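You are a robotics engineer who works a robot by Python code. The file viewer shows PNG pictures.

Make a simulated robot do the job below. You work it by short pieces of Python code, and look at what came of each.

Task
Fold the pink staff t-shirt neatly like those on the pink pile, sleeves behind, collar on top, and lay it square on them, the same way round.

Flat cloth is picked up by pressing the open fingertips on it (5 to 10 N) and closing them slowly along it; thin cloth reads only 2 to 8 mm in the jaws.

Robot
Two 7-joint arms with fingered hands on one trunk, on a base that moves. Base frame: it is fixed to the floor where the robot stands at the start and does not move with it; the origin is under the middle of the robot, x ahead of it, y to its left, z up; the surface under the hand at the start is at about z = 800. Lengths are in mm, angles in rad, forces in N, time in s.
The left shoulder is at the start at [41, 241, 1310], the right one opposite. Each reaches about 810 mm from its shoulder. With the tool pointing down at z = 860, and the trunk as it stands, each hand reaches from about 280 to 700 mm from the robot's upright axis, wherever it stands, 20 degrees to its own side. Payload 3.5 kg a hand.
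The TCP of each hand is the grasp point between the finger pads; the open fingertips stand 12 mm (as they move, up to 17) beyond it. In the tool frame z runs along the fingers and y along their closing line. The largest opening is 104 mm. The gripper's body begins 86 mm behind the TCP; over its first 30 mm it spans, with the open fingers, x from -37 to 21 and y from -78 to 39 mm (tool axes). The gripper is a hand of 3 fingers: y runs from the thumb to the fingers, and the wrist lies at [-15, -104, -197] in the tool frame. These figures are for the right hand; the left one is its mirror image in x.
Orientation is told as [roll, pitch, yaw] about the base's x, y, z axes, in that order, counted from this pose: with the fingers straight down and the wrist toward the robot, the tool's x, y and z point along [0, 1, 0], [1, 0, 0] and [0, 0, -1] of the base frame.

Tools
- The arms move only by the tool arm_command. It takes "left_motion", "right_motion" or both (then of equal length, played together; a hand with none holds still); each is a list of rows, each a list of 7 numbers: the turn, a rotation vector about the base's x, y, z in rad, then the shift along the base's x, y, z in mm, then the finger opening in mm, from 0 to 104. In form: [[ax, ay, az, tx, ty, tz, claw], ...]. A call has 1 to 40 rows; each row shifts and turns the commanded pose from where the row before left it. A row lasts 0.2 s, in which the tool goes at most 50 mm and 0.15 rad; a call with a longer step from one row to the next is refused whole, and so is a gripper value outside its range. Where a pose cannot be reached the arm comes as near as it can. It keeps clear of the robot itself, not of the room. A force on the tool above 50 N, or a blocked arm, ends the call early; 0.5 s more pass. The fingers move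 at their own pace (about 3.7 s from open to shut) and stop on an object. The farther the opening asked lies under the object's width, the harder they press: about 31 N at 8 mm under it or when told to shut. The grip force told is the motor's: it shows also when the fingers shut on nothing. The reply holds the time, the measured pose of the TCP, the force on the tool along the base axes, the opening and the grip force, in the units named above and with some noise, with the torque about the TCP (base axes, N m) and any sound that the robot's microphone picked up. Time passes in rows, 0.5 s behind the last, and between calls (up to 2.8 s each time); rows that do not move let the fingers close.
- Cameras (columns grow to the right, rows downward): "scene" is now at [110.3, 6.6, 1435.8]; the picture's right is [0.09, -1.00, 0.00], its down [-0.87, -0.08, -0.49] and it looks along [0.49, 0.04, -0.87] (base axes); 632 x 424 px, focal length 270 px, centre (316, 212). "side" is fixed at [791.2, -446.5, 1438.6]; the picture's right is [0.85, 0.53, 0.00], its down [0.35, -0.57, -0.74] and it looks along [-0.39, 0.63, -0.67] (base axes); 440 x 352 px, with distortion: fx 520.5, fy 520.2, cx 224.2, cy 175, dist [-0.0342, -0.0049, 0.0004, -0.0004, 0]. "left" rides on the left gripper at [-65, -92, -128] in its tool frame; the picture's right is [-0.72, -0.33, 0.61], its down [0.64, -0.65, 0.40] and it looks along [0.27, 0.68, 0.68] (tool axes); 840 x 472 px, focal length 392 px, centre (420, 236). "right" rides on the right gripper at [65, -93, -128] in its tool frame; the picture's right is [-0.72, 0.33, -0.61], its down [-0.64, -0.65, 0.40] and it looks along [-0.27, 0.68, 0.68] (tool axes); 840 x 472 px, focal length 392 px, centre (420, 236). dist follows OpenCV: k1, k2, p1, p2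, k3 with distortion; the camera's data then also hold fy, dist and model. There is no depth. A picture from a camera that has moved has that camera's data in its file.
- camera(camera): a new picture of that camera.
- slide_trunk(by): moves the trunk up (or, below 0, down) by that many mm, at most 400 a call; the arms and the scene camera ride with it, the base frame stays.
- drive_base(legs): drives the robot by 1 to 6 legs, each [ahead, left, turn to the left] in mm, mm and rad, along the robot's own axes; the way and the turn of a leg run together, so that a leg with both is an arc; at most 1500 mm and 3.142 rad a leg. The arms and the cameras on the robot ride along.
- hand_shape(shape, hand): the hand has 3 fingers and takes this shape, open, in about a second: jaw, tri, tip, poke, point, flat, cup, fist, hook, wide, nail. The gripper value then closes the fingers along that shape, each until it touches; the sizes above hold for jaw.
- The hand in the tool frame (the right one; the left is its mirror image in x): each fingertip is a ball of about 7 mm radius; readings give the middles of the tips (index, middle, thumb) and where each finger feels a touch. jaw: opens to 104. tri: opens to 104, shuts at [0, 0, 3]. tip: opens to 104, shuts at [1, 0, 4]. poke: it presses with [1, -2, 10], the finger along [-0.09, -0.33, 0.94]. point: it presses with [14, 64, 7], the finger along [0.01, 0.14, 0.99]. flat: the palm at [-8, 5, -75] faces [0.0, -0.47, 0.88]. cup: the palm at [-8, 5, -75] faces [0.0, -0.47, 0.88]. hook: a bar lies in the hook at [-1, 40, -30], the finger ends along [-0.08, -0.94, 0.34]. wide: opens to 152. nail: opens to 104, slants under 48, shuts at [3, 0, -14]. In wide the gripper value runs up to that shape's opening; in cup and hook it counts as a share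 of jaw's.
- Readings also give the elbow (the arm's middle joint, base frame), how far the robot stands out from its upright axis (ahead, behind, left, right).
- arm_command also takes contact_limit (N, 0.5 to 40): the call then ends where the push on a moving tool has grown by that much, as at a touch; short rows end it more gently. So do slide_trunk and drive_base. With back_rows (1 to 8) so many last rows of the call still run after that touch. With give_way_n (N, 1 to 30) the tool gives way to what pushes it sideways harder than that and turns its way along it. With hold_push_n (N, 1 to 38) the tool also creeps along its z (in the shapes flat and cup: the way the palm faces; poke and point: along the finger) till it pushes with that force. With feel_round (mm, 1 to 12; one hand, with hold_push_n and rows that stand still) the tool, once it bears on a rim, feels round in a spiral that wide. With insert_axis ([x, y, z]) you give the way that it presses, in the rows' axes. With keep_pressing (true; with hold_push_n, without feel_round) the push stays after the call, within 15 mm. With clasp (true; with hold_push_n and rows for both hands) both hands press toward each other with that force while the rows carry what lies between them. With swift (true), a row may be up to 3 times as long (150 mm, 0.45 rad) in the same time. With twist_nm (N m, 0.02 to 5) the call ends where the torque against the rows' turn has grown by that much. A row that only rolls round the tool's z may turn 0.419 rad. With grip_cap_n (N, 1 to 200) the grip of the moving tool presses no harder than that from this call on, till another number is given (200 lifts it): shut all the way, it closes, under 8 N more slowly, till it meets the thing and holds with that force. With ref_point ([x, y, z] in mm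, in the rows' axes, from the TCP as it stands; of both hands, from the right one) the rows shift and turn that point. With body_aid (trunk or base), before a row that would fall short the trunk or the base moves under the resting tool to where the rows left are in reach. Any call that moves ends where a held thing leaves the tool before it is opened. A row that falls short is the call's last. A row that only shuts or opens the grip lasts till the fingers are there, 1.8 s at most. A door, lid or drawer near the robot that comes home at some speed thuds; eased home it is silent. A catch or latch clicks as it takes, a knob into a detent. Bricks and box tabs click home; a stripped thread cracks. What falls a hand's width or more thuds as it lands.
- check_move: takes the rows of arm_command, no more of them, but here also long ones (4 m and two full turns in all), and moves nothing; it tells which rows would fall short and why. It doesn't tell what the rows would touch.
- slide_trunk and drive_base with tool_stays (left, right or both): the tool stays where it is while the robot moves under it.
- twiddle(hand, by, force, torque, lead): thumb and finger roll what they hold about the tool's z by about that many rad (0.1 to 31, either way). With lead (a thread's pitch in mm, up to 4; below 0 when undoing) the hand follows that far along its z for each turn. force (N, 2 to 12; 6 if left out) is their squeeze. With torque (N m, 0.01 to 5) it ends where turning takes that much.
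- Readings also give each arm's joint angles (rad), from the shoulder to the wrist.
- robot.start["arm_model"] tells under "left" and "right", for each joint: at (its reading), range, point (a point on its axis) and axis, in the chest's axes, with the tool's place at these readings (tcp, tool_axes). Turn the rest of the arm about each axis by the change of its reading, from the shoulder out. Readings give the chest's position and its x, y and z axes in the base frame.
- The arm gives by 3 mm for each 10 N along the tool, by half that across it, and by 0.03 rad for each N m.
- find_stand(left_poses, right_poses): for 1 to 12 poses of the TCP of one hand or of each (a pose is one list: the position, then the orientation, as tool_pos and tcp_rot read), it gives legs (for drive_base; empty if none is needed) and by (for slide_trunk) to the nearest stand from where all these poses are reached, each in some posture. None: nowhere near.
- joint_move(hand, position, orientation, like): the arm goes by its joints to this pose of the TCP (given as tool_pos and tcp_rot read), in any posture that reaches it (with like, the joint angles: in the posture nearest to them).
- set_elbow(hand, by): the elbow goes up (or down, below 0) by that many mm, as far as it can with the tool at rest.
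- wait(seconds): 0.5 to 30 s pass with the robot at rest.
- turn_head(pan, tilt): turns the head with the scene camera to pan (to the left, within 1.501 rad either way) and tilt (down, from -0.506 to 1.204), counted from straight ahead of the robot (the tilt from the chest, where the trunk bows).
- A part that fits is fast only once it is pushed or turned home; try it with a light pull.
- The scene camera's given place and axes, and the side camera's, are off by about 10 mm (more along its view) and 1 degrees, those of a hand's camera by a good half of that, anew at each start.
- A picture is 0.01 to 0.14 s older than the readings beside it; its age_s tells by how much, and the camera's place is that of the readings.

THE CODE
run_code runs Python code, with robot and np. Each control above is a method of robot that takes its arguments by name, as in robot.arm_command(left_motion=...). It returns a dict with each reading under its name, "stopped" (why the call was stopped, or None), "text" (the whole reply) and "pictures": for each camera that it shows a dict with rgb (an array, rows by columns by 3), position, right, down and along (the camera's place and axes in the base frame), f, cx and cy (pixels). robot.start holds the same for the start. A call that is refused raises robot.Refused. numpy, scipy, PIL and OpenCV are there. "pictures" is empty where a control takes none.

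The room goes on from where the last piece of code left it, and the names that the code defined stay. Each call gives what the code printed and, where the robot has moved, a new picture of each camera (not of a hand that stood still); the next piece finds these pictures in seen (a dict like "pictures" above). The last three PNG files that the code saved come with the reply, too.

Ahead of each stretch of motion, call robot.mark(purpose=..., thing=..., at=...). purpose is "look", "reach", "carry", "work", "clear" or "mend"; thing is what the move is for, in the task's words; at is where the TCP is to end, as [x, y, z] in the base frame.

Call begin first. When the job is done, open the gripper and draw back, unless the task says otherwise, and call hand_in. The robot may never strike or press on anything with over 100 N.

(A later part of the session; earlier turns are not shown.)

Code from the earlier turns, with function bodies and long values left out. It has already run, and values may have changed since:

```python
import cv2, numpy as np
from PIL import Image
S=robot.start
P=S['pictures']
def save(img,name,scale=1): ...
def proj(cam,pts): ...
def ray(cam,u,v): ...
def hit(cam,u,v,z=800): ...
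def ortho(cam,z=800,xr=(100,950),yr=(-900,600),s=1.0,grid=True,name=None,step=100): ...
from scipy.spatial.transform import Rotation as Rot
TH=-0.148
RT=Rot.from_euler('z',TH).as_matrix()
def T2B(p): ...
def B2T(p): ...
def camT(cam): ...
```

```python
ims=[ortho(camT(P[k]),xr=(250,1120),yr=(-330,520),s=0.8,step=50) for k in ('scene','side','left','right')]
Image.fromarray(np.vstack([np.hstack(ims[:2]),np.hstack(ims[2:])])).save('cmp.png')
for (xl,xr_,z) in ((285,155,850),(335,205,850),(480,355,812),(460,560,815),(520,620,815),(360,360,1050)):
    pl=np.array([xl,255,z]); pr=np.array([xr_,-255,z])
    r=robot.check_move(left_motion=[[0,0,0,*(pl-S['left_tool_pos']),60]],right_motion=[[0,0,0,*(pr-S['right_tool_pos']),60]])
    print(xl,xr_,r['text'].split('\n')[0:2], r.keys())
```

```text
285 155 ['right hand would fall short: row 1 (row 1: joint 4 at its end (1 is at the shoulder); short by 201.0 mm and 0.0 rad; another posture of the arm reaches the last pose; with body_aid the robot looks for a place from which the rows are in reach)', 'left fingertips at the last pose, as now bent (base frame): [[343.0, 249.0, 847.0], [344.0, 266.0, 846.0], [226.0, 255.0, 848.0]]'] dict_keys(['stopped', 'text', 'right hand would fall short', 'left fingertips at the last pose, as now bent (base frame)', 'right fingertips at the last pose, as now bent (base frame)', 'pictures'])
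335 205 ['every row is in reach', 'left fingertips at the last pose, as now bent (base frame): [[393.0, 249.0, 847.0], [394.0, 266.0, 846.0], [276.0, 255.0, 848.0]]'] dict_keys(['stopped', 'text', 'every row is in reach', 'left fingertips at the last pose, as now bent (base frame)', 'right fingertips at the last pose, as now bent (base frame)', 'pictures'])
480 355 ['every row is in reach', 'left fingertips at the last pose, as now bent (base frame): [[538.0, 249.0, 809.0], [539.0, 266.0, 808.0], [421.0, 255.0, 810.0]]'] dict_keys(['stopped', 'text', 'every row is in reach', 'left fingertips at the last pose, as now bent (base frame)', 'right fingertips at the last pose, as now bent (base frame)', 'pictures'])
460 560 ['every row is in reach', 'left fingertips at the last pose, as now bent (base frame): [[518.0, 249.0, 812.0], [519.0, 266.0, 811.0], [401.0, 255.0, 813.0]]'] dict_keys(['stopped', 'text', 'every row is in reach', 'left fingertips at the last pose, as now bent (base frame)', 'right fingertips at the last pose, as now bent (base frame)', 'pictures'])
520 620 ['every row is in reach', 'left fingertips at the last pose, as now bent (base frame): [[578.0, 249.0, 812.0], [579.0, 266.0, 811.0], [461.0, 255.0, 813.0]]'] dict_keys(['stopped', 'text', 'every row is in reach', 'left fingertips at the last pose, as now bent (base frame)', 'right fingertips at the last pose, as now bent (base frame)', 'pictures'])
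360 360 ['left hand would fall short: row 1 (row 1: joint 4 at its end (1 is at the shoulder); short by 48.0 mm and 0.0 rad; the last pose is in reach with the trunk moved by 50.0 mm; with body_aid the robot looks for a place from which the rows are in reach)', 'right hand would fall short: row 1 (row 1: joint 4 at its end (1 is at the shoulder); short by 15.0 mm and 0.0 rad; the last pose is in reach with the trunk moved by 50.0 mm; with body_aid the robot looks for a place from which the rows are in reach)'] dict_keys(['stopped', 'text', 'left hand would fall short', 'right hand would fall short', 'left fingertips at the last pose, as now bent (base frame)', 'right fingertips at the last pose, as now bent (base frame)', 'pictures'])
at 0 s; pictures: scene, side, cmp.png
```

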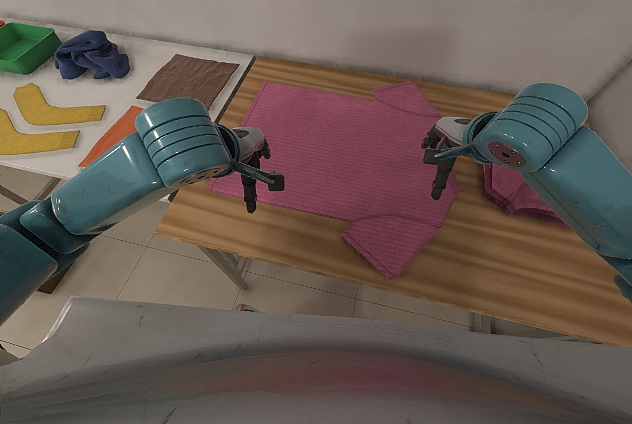

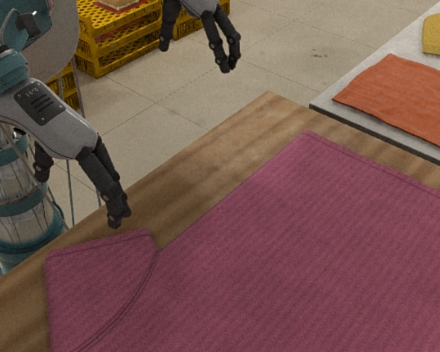

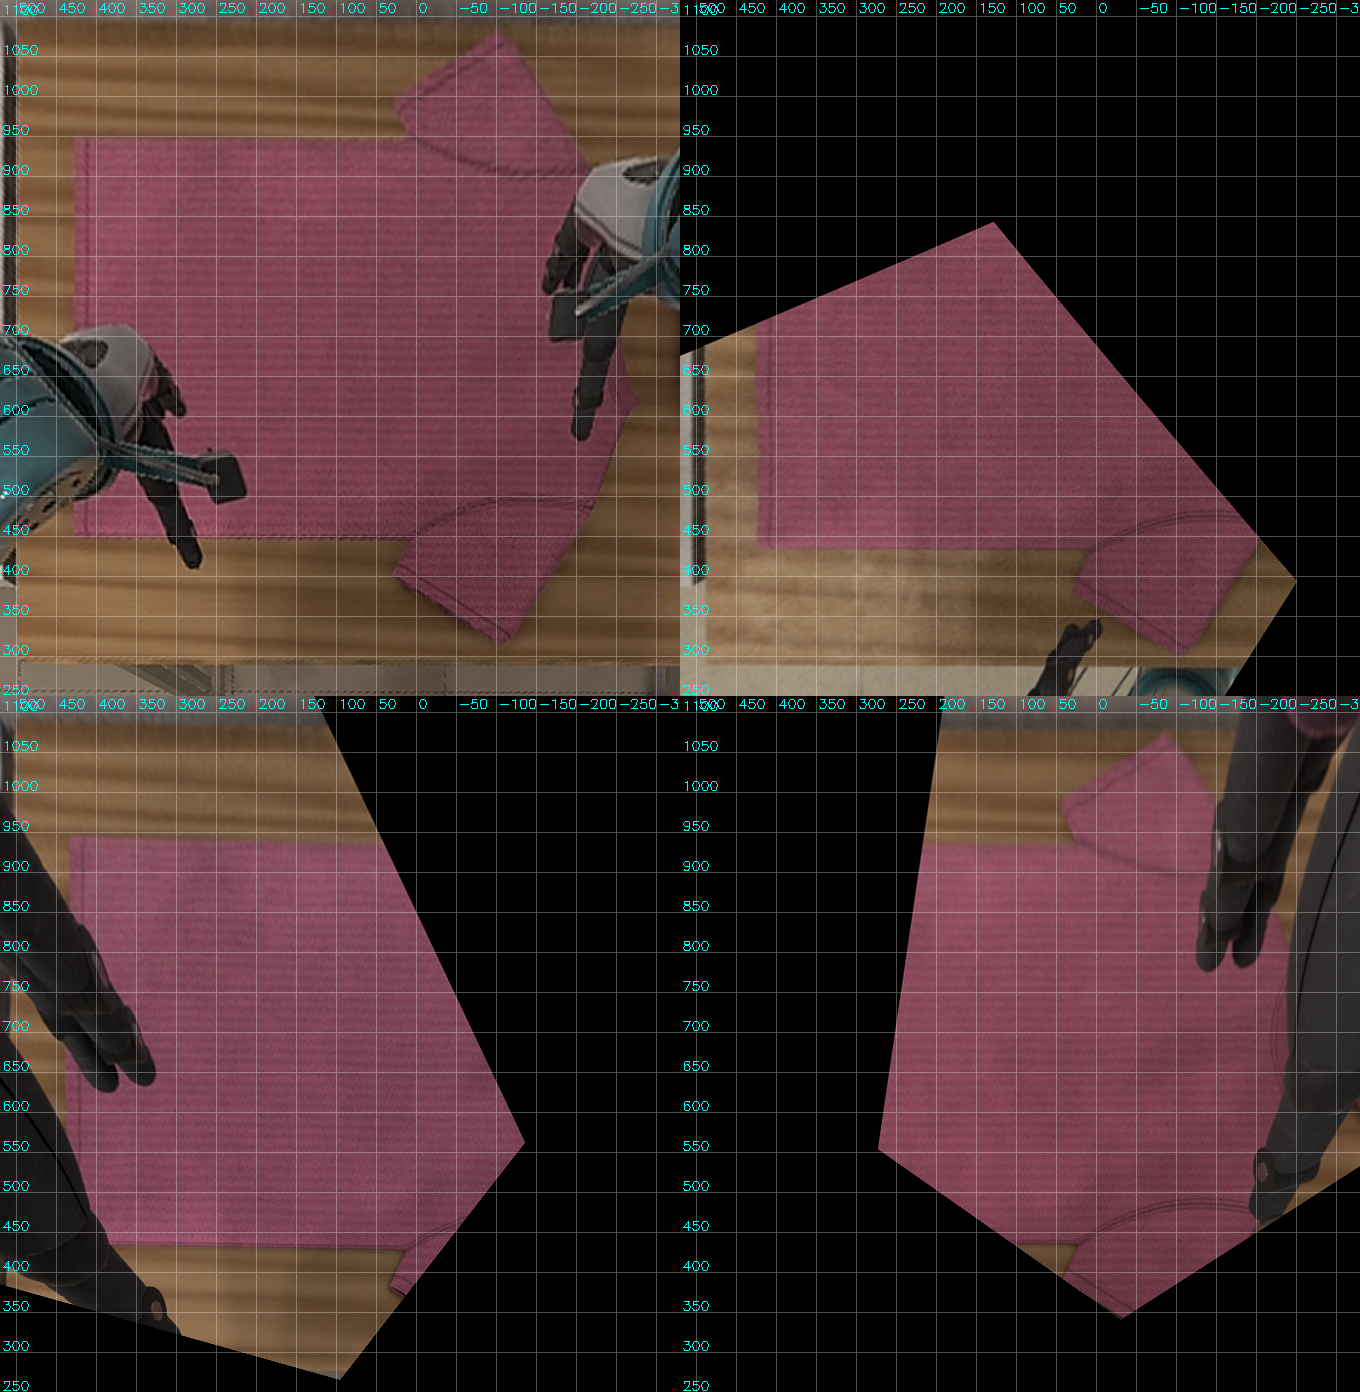

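```python
ST={'r':S}
def upd(r):
    if 'left_tool_pos' in r: ST['r']=r
    return r
def brief(r=None,extra=()):
    r=r or ST['r']
    print('t',r.get('t'),'stopped',r.get('stopped'))
    for h in ('left','right'):
        if h+'_tool_pos' in r:
            print(h,'T',np.round(B2T(r[h+'_tool_pos']),1),'rot',np.round(np.array(r[h+'_tcp_rot'])-[0,0,TH],3),'F',r[h+'_contact_force'],'open',r[h+'_opening'],'grip',r[h+'_gripper_force'],'elbowT',np.round(B2T(r[h+'_elbow'])))
    x,y,hd=r['robot x, y, heading']; print('baseT',np.round(B2T([x,y,0])[:2],1),round(hd-TH,3),'chest',np.round(B2T(r['chest position'])))
def leg_to(XT,YT,hT):
    x,y,hd=ST['r']['robot x, y, heading']
    d=T2B([XT,YT,0])-np.array([x,y,0]); turn=hT+TH-hd
    l=Rot.from_euler('z',-(hd+turn/2)).apply(d)/np.sinc(turn/2/np.pi)
    return [float(l[0]),float(l[1]),float(turn)]
robot.mark(purpose='reach',thing='pink staff t-shirt',at=list(T2B([345,-100,812])))
r=upd(robot.drive_base(legs=[leg_to(-70,150,0)]))
print(r['text']); brief()
```

```text
t: 1.8
left_tool_pos: [352.9, 252.4, 1040.7]
left_tcp_rot: [0.0, 0.0, -0.14]
left_contact_force: [0.3, 0.0, 0.0]
left_wrist_torque: [0.02, 0.04, 0.01]
left_opening: 103.7
left_gripper_force: 0.1
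left_shape: jaw
left_fingertips: [[-6.1, 58.3, 2.9], [11.0, 59.0, 3.4], [-0.3, -58.5, 2.1]]
left_joint angles: [0.665, 0.625, -0.855, 2.421, 0.379, -1.876, 1.086]
left_elbow: [211.0, 526.0, 1109.0]
right_tool_pos: [365.1, -72.0, 1035.9]
right_tcp_rot: [0.0, 0.0, -0.141]
right_contact_force: [-0.6, 0.5, 0.5]
right_wrist_torque: [-0.08, -0.03, -0.02]
right_opening: 103.6
right_gripper_force: 0.0
right_shape: jaw
right_fingertips: [[5.9, 57.3, 3.5], [-10.4, 58.9, 3.6], [0.7, -59.9, 2.3]]
right_joint angles: [0.684, 0.648, -0.759, 2.225, 0.443, -1.716, 0.948]
right_elbow: [100.0, -272.0, 1117.0]
trunk travel left (down, up): [-405.0, 349.0]
robot x, y, heading: [-45.5, 162.5, -0.143]
stands out: [520.0, 240.0, 470.0, 480.0]
chest position: [-25.3, 157.4, 1311.0]
chest axes: [[0.9883, -0.1404, -0.0587], [0.1406, 0.9901, -0.0008], [0.0582, -0.0075, 0.9983]]
head pan, tilt: [0.091, 1.059]
t 1.8 stopped None
left T [ 311.8  301.7 1040.7] rot [0.    0.    0.008] F [0.3, 0.0, 0.0] open 103.7 grip 0.1 elbowT [ 131.  551. 1109.]
right T [ 371.7  -17.4 1035.9] rot [0.    0.    0.007] F [-0.6, 0.5, 0.5] open 103.6 grip 0.0 elbowT [ 139. -254. 1117.]
baseT [-69. 154.] 0.005 chest [ -48.  152. 1311.]
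at 2 s; pictures: scene, right, left, side
```

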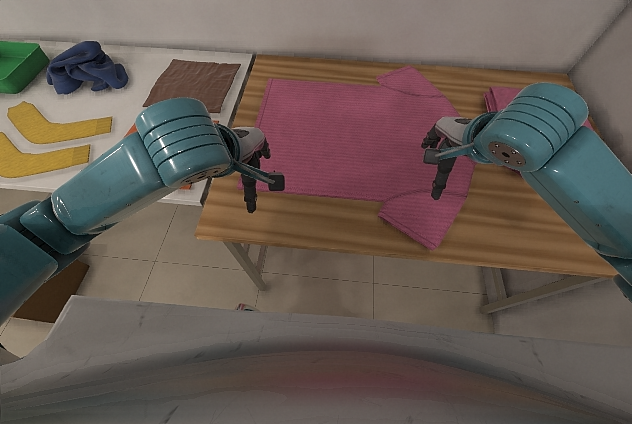

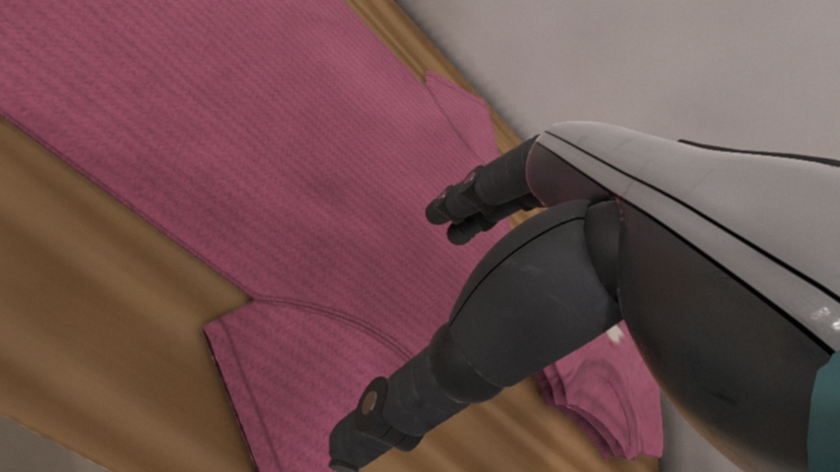

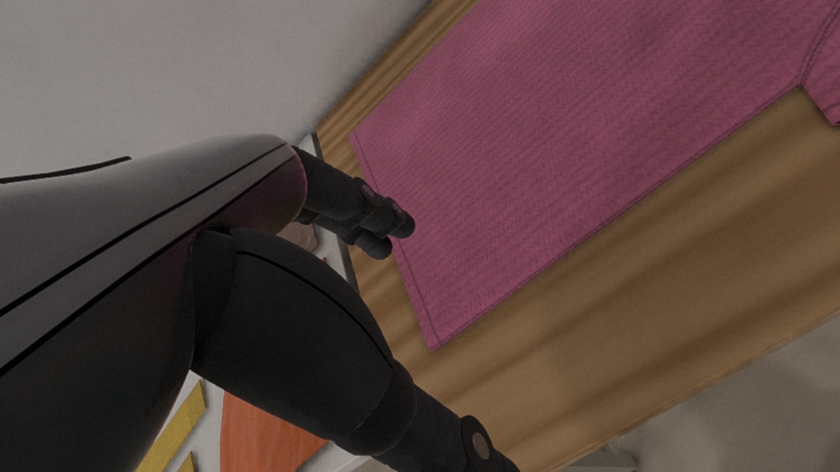

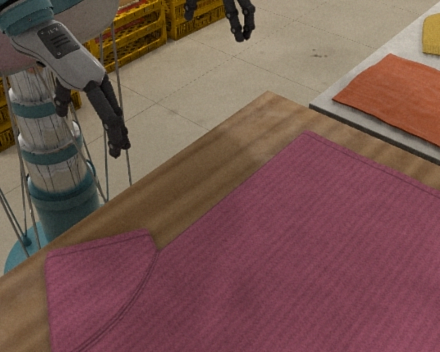

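```python
from scipy.interpolate import PchipInterpolator, CubicSpline
RTr=Rot.from_euler('z',TH)
def cur(h):
    r=ST['r']; p=B2T(r[h+'_tool_pos']); R=RTr.inv()*Rot.from_euler('xyz',r[h+'_tcp_rot'])
    return np.r_[p,R.as_euler('xyz')]
def to_rows(start,poses,opens):
    rows=[];p0=np.array(start[:3]);R0=Rot.from_euler('xyz',start[3:6])
    if np.isscalar(opens): opens=[opens]*len(poses)
    for q,o in zip(poses,opens):
        R1=Rot.from_euler('xyz',q[3:6]); rv=T2B((R1*R0.inv()).as_rotvec()); d=T2B(np.array(q[:3])-p0)
        rows.append([*map(float,rv),*map(float,d),float(o)]); p0=np.array(q[:3]);R0=R1
    return rows
def ease(n,a=0.25):
    t=(np.arange(n)+0.5)/n
    v=np.minimum(1,np.minimum(t,1-t)/a) if a>0 else np.ones(n)
    v=np.maximum(v,0.2); s=np.cumsum(v); return s/s[-1]
def spline(wps,n,knots=None,a=0.25):
    W=np.array(wps,float)
    if knots is None:
        d=np.linalg.norm(np.diff(W[:,:3],axis=0),axis=1)+200*np.linalg.norm(np.diff(W[:,3:],axis=0),axis=1)+1e-3
        knots=np.r_[0,np.cumsum(d)]
    knots=np.array(knots,float); knots=knots/knots[-1]
    return PchipInterpolator(knots,W,axis=0)(ease(n,a))
def mk(L=None,R=None,oL=None,oR=None):
    kw={}
    if L is not None: kw['left_motion']=to_rows(cur('left'),L,oL)
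    if R is not None: kw['right_motion']=to_rows(cur('right'),R,oR)
    return kw
def maxstep(kw):
    return {k:(round(max(np.linalg.norm(r[3:6]) for r in v),1),round(max(np.linalg.norm(r[:3]) for r in v),3),len(v)) for k,v in kw.items()}
def chk(kw):
    t=robot.check_move(**kw)['text']; t='\n'.join(l for l in t.split('\n') if 'fingertips at' not in l); print(maxstep(kw),t); return 'every row is in reach' in t
def go(kw,**o):
    r=upd(robot.arm_command(**kw,**o)); brief(); return r
print(ortho(camT(seen['right']),xr=(250,1120),yr=(-750,150),s=1.2,step=50,name='o_right.png').shape)
P1=dict(seen)
gl=[478,405,850,0,0,0]; gr=[349,-100,850,0,0,0]
kw=mk(spline([cur('left'),gl],10),spline([cur('right'),gr],10),56,56)
if chk(kw):
    robot.mark(purpose='reach',thing='pink staff t-shirt',at=list(T2B([349,-100,812])))
    r=go(kw); print(r['left_fingertips'],r['right_fingertips'])
```

```text
(1044, 1080, 3)
{'left_motion': (np.float64(36.0), np.float64(0.001), 10), 'right_motion': (np.float64(26.9), np.float64(0.001), 10)} every row is in reach
t 4.2 stopped None
left T [478.1 404.4 850.2] rot [ 0.    -0.002 -0.002] F [-0.2, 0.1, 0.4] open 55.3 grip 0.0 elbowT [ 128.  544. 1100.]
right T [ 349.1 -100.6  849.3] rot [ 0.002  0.002 -0.002] F [0.2, 1.0, 0.8] open 55.3 grip 0.2 elbowT [  41. -299. 1102.]
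baseT [-69.1 154.5] 0.005 chest [ -48.  151. 1311.]
[[-5.8, 34.7, 3.6], [10.7, 34.6, 3.3], [0.7, -35.1, 2.6]] [[6.4, 35.5, 3.9], [-11.0, 34.8, 4.4], [0.3, -35.7, 3.7]]
at 4 s; pictures: scene, right, left, side, o_right.png
```

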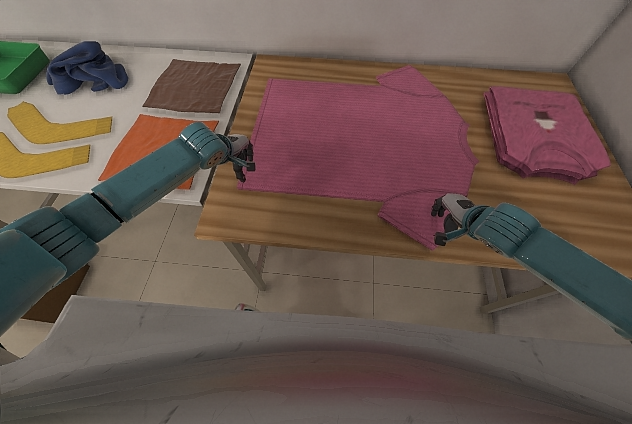

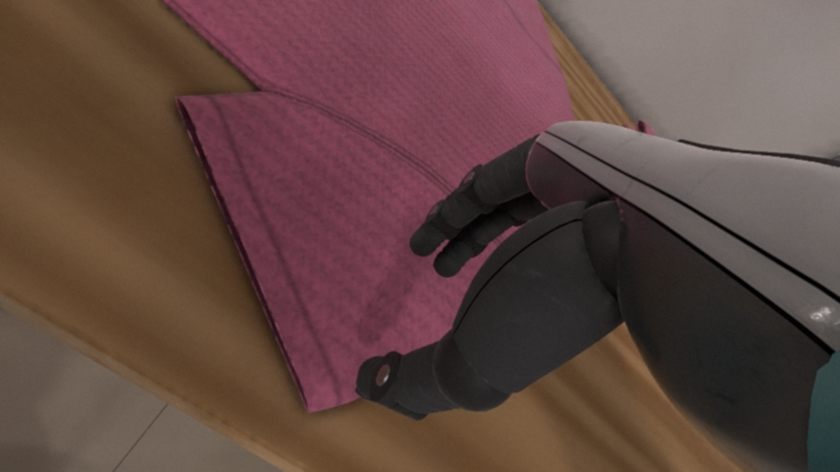

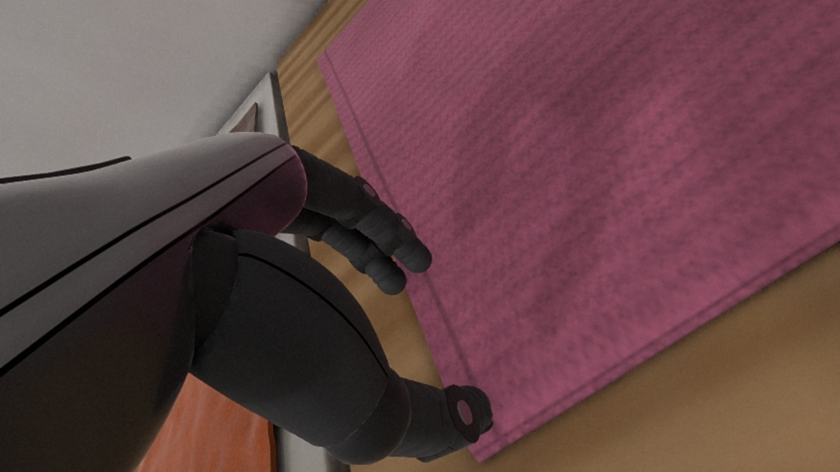

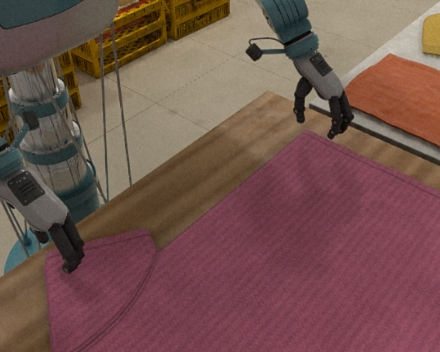

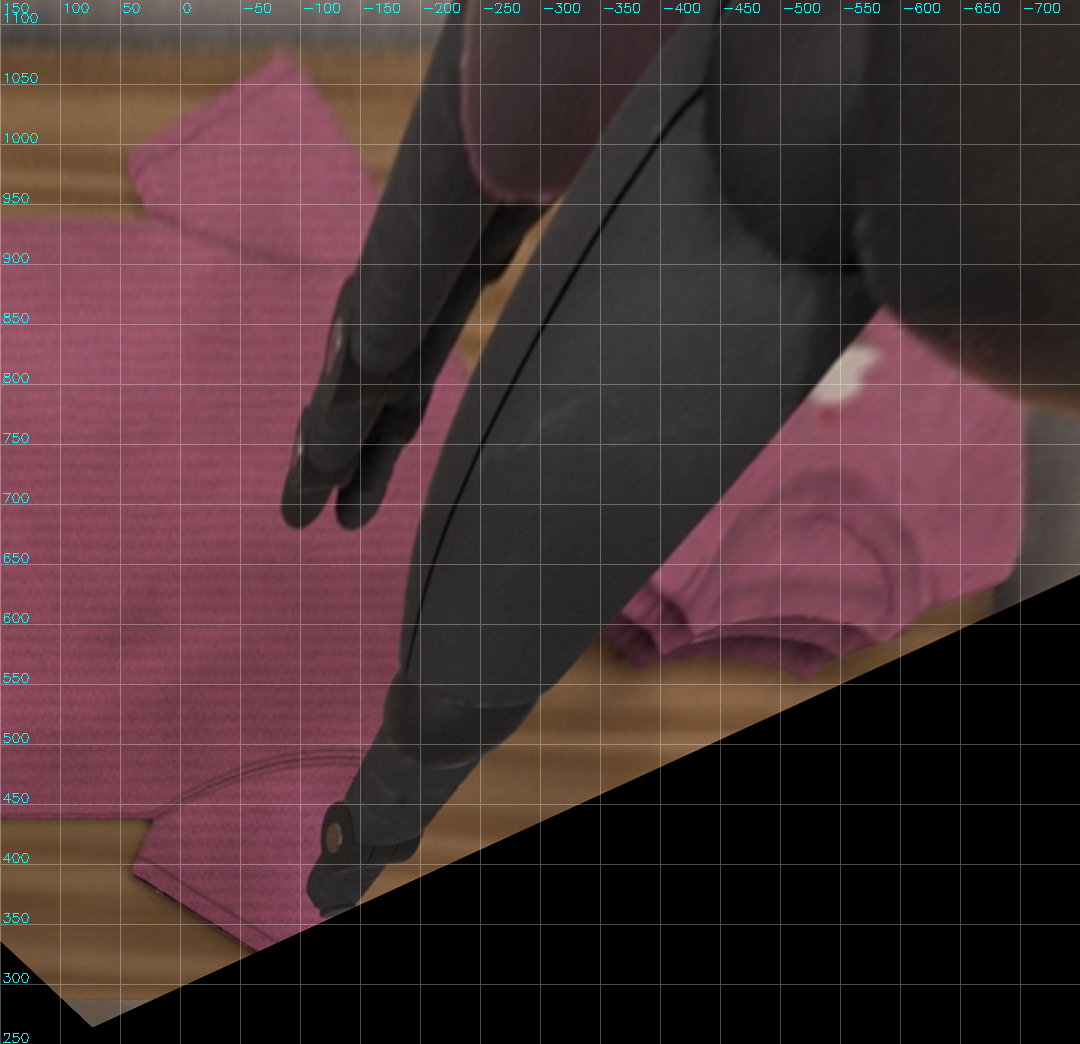

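```python
P2=dict(seen); R2=ST['r']
def crop(cam,box,sc,name=None,marks=None):
    x0,y0,x1,y1=box
    im=cv2.resize(cam['rgb'][y0:y1,x0:x1],None,fx=sc,fy=sc,interpolation=cv2.INTER_CUBIC)
    if marks is not None:
        for u,v in marks:
            cv2.drawMarker(im,(int(round((u-x0)*sc)),int(round((v-y0)*sc))),(0,255,0),cv2.MARKER_CROSS,12,1)
    if name: Image.fromarray(im).save(name)
    return im
crop(P2['scene'],(460,60,632,200),7,'pile.png')
def toolR(r,h):
    R0=np.array([[0,1,0],[1,0,0],[0,0,-1]],float).T
    return Rot.from_euler('xyz',r[h+'_tcp_rot']).as_matrix()@R0
def tips(r,h): return np.array(r[h+'_tool_pos'])+np.array(r[h+'_fingertips'])@toolR(r,h).T
ims=[]
for h in ('left','right'):
    t=tips(R2,h); t0=t.copy(); t0[:,2]=802
    ims.append(crop(P2[h],(240,170,640,472),2,marks=np.vstack([proj(P2[h],t),proj(P2[h],t0)])))
Image.fromarray(np.hstack(ims)).save('tips.png')
a=ortho(camT(P2['scene']),z=850,xr=(480,1000),yr=(-720,-250),s=1.6,step=50)
b=ortho(camT(P1['right']),z=850,xr=(480,1000),yr=(-720,-250),s=1.6,step=50)
Image.fromarray(np.hstack([a,b])).save('o_pile.png')
```

```text
at 4 s; pictures: pile.png, tips.png, o_pile.png
```

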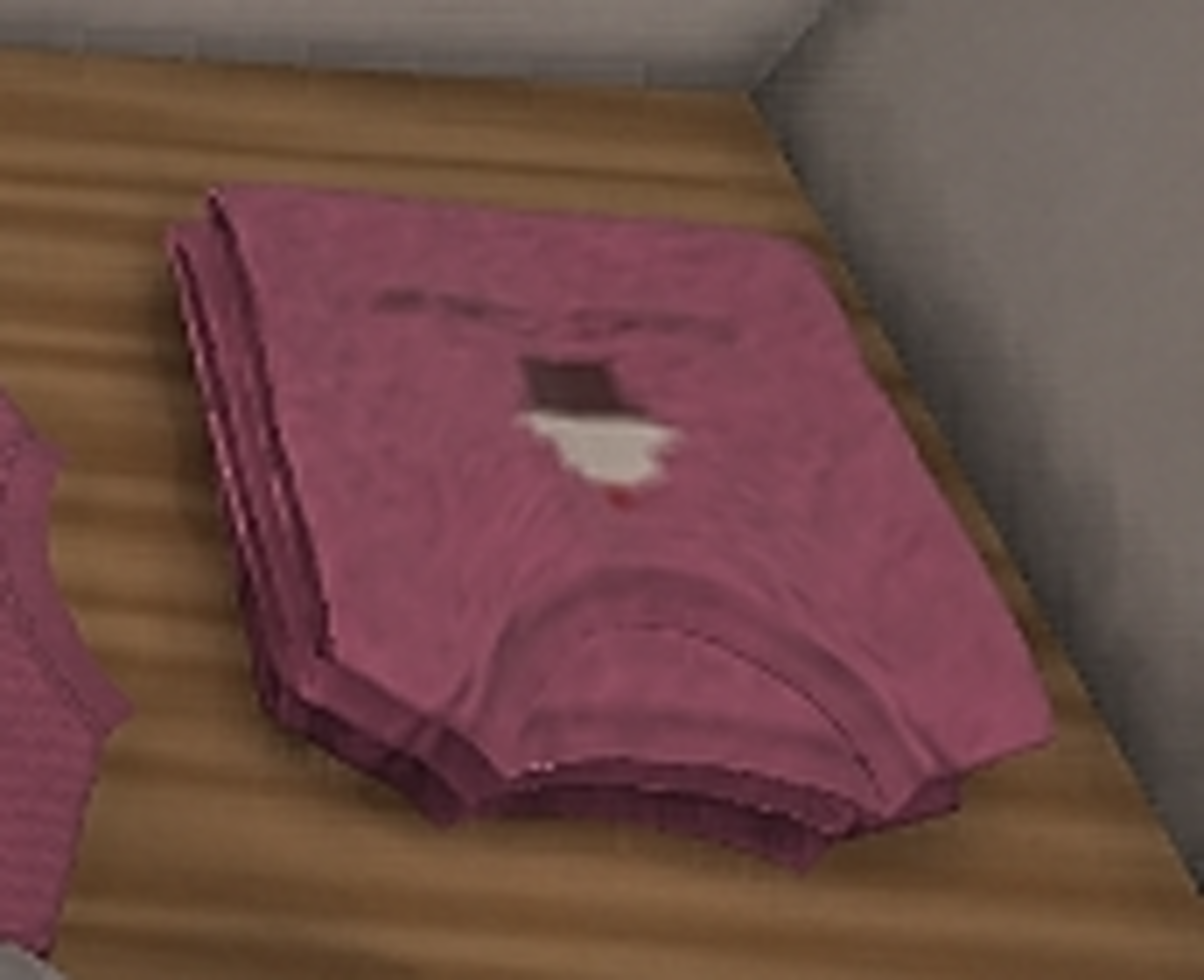

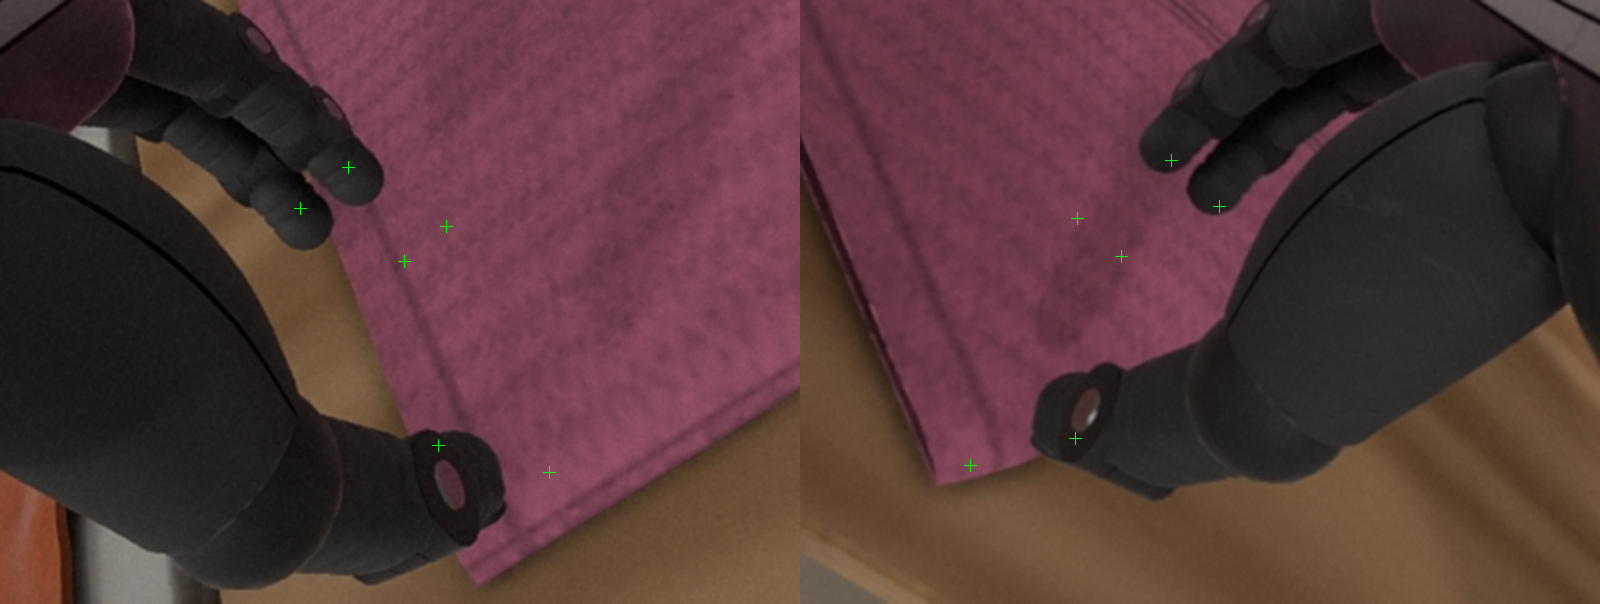

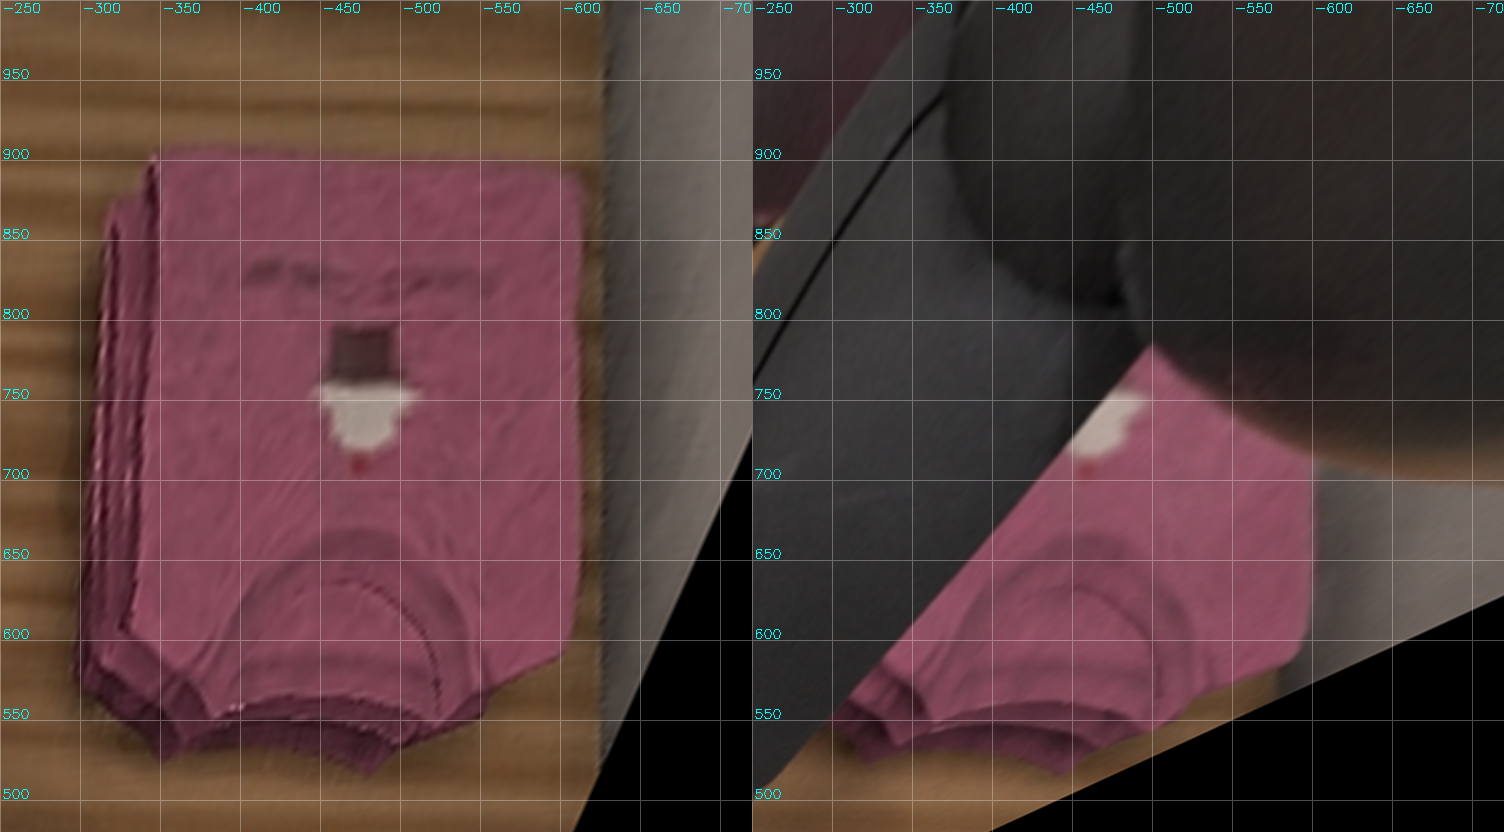

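```python
from scipy.optimize import least_squares
from scipy.ndimage import map_coordinates, gaussian_filter
def pinkness(rgb):
    f=gaussian_filter(rgb.astype(float),(0.6,0.6,0))+1
    return (f[...,2]-f[...,1])/f.sum(-1), (f[...,0]-f[...,2])/f.sum(-1), (f[...,0]-f[...,1])/f.sum(-1)
def corr(cam,p):
    c=dict(cam); A=np.stack([cam['right'],cam['down'],cam['along']],1)
    U,_,Vt=np.linalg.svd(A); A=U@Vt
    c['position']=cam['position']+A@p[:3]; A2=A@Rot.from_rotvec(p[3:6]).as_matrix()
    c['right'],c['down'],c['along']=A2.T
    return c
V=dict(A=(434,430),B=(940,430),C=(434,13),D=(390,33),E=(304,-103),Sn=(475,-215),C2=(940,13),D2=(985,33),E2=(1072,-100),Sf=(900,-212))
segs=[('A','B'),('A','C'),('D','E'),('E','Sn'),('B','C2'),('D2','E2'),('E2','Sf'),('C','D')]
obs=[]
for PP in (P,P1,P2):
    for k in ('scene','side','left','right'):
        cam=camT(PP[k]); bg,rb,rg=pinkness(cam['rgb']); H,W=bg.shape
        for si,(a,b) in enumerate(segs):
            pa,pb=np.array(V[a],float),np.array(V[b],float); Ln=np.linalg.norm(pb-pa); d=(pb-pa)/Ln; n=np.array([-d[1],d[0]])
            if np.dot(n,(pa+pb)/2-[687,60])<0: n=-n
            if (a,b)==('C','D'): n=-n if n[1]<0 else n
            pts=[]
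            for s in np.arange(18,Ln-17,12):
                ts=np.arange(-28,28,0.5); q=pa+d*s+ts[:,None]*n
                uv=proj(cam,np.c_[q,np.full(len(q),802)])
                if np.isnan(uv).any() or uv.min()<2 or uv[:,0].max()>W-2 or uv[:,1].max()>H-2: continue
                g=lambda im:map_coordinates(im,[uv[:,1]-.5,uv[:,0]-.5],order=1)
                v1,v2,v3=g(bg),g(rb),g(rg)
                if v1[:10].mean()>0.02 and v3[:10].mean()>0.12 and v1[-10:].mean()<-0.08:
                    th=(v1[:10].mean()+v1[-10:].mean())/2; i=np.argmax(v1<th)
                    if (v2>0.08).all() and (v1[i+8:]<th).all(): pts.append(uv[i])
            if len(pts)>=2: obs.append((k,cam,si,np.array(pts)))
print([(o[0],o[2],len(o[3])) for o in obs])
ims=[]
for k,box,sc in (('side',(270,70,380,150),6),('side',(30,210,110,290),6)):
    t=np.vstack([tips(R2,'left'),tips(R2,'right')]); ims.append(crop(P2[k],box,sc,marks=proj(P2[k],t)))
Image.fromarray(np.hstack(ims)).save('tips_side.png')
t=np.vstack([tips(S,'left'),tips(S,'right')])
crop(P['scene'],(230,120,460,225),6,'tips_scene.png',marks=proj(P['scene'],t))
print(proj(P['scene'],t)); print(proj(P2['side'],np.vstack([tips(R2,'left'),tips(R2,'right')])))
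```

```text
[('scene', 0, 21), ('scene', 1, 29), ('scene', 2, 11), ('scene', 3, 15), ('scene', 4, 32), ('scene', 5, 11), ('scene', 6, 15), ('scene', 7, 2), ('side', 0, 19), ('side', 1, 28), ('side', 2, 10), ('side', 3, 13), ('side', 7, 2), ('left', 0, 4), ('left', 1, 27), ('left', 4, 30), ('right', 1, 2), ('right', 4, 13), ('right', 5, 9), ('right', 6, 4), ('right', 7, 2), ('scene', 0, 20), ('scene', 1, 25), ('scene', 2, 11), ('scene', 3, 15), ('scene', 4, 32), ('scene', 5, 11), ('scene', 6, 15), ('scene', 7, 2), ('side', 0, 20), ('side', 1, 25), ('side', 2, 11), ('side', 3, 10), ('side', 7, 2), ('left', 0, 21), ('left', 1, 32), ('left', 4, 27), ('right', 1, 16), ('right', 2, 7), ('right', 4, 13), ('right', 5, 9), ('right', 6, 7), ('right', 7, 2), ('scene', 0, 25), ('scene', 1, 32), ('scene', 2, 11), ('scene', 3, 2), ('scene', 4, 32), ('scene', 5, 11), ('scene', 6, 15), ('scene', 7, 2), ('side', 0, 16), ('side', 1, 24), ('side', 2, 8), ('side', 3, 9), ('side', 7, 2), ('left', 0, 22), ('left', 1, 7), ('left', 4, 7), ('right', 1, 4), ('right', 2, 11), ('right', 6, 13), ('right', 7, 2)]
[[261.08018983 157.94444066]
 [252.34976434 157.21166504]
 [244.55287899 210.69009543]
 [420.83562366 148.66017433]
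 [429.10312891 148.64713843]
 [430.72435728 198.63410445]]
[[336.96955844 131.88755291]
 [341.51963691 127.65538883]
 [307.54142941 115.65092485]
 [ 82.0128661  256.8874946 ]
 [ 72.10106033 264.16123784]
 [ 49.00605821 235.00292528]]
at 4 s; pictures: tips_side.png, tips_scene.png
```

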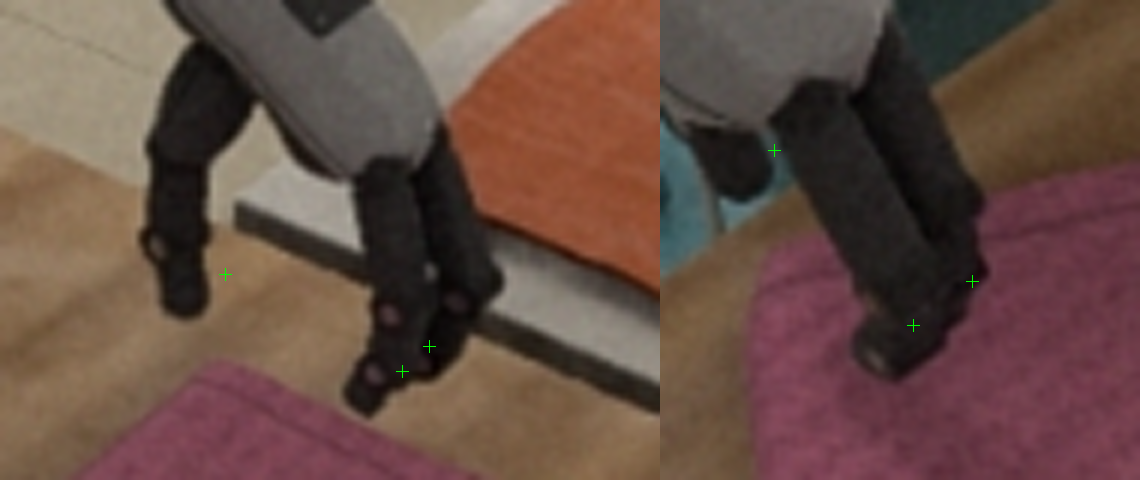

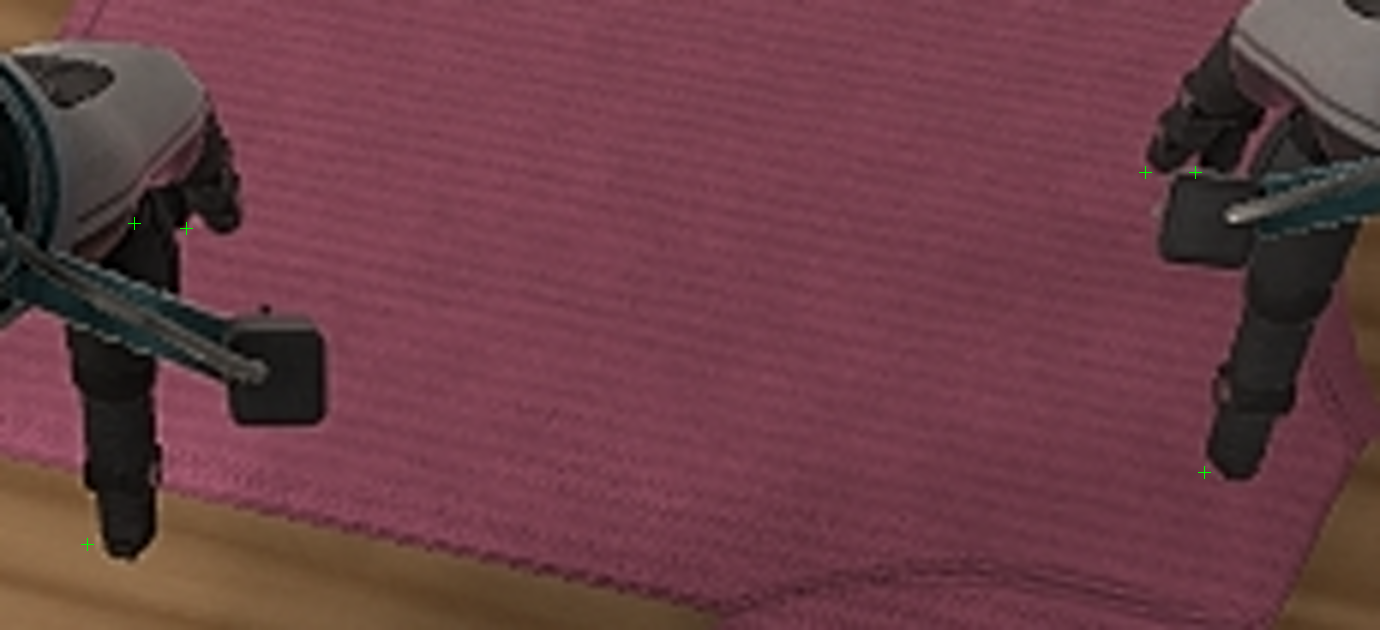

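```python
pobs=[]
def addp(k,PP,X,uv,w=1): pobs.append((k,camT(PP[k]),B2T(X),np.array(uv,float),w))
tl,tr=tips(S,'left'),tips(S,'right')
addp('scene',P,tl[0],(230+222/6,120+212/6)); addp('scene',P,tl[2],(230+127/6,120+532/6)); addp('scene',P,tr[0],(230+1168/6,120+151/6)); addp('scene',P,tr[1],(230+1218/6,120+152/6)); addp('scene',P,tr[2],(230+1236/6,120+454/6))
tl,tr=tips(R2,'left'),tips(R2,'right')
addp('side',P2,tl[0],(270+366/6,70+395/6)); addp('side',P2,tl[2],(270+184/6,70+296/6)); addp('side',P2,tr[2],(30+(745-660)/6,210+174/6)); addp('side',P2,tr[1],(30+(885-660)/6,210+348/6))
addp('left',P2,tl[0],(240+356/2,170+177/2),0.5); addp('left',P2,tl[1],(240+304/2,170+222/2),0.5)
addp('right',P2,tr[0],(240+(1167-800)/2,170+146/2),0.5); addp('right',P2,tr[1],(240+(1214-800)/2,170+187/2),0.5)
ks=['scene','side','left','right']
x0=[]
for a,b in segs:
    pa,pb=np.array(V[a],float),np.array(V[b],float); d=pb-pa; ang=np.arctan2(d[0],-d[1]); n=np.array([np.cos(ang),np.sin(ang)]); x0+=[ang,n@(pa+pb)/2]
x0=np.r_[np.zeros(24),802,x0]
def hits(cam,uv,z):
    uv=np.atleast_2d(uv).astype(float)
    if 'dist' in cam:
        K=np.array([[cam['f'],0,cam['cx']],[0,cam['fy'],cam['cy']],[0,0,1]]); ab=cv2.undistortPoints(uv[:,None,:].copy(),K,np.array(cam['dist']))[:,0]
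    else: ab=(uv-[cam['cx'],cam['cy']])/cam['f']
    r=cam['along']+ab[:,:1]*cam['right']+ab[:,1:]*cam['down']; t=(z-cam['position'][2])/r[:,2]
    return cam['position']+t[:,None]*r,t
def res(x):
    out=[]; pc={k:x[6*i:6*i+6] for i,k in enumerate(ks)}
    for k,cam,si,uv in obs:
        q,t=hits(corr(cam,pc[k]),uv,x[24]); ang,c=x[25+2*si:27+2*si]
        out.append((q[:,0]*np.cos(ang)+q[:,1]*np.sin(ang)-c)/(1+t/cam['f']*0.6)/np.sqrt(len(uv)/4))
    for k,cam,X,uv,w in pobs: out.append((proj(corr(cam,pc[k]),X)-uv)*w)
    for k in ks:
        s=1 if k in('scene','side') else 0.55
        out.append(pc[k]/(s*np.array([6,6,10,.012,.012,.012])))
    out.append([(x[24]-802)/8])
    return np.concatenate(out)
sol=least_squares(res,x0,loss='soft_l1',x_scale='jac')
PC={k:sol.x[6*i:6*i+6] for i,k in enumerate(ks)}
for k in ks: print(k,np.round(PC[k][:3],1),np.round(np.degrees(PC[k][3:]),2))
print('z',sol.x[24],'rms',np.sqrt(np.mean(sol.fun**2)))
def inter(i,j):
    a,c=sol.x[25+2*i:27+2*i]; b,d=sol.x[25+2*j:27+2*j]
    return np.linalg.solve([[np.cos(a),np.sin(a)],[np.cos(b),np.sin(b)]],[c,d]).round(1)
print('A',inter(0,1),'B',inter(0,4),'E',inter(2,3),'E2',inter(5,6),'C',inter(1,7))
def C(k,PP=None): return corr(camT((PP or seen)[k]),PC[k])
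ortho(C('scene',P2),z=sol.x[24],xr=(250,1120),yr=(-750,520),s=1.2,step=50,name='o_scene.png')
a=ortho(C('scene',P2),z=850,xr=(480,1000),yr=(-720,-250),s=1.6,step=50)
b=ortho(C('right',P1),z=850,xr=(480,1000),yr=(-720,-250),s=1.6,step=50)
Image.fromarray(np.hstack([a,b])).save('o_pile.png')
```

```text
scene [-11.7   4.2  -5.1] [-0.18  0.11  0.27]
side [2.4 3.5 1.9] [0.6  0.34 0.14]
left [-2.5 -2.5  9.7] [-0.15  0.11 -0.3 ]
right [ 0.3  1.9 -2.8] [-0.56  0.32  0.52]
z 803.9670834377517 rms 0.27489726676965665
A [437.9 434.7] B [934.2 430.3] E [ 298.3 -101.2] E2 [1069.  -104.5] C [432.9  18.3]
at 4 s; pictures: o_scene.png, o_pile.png
```

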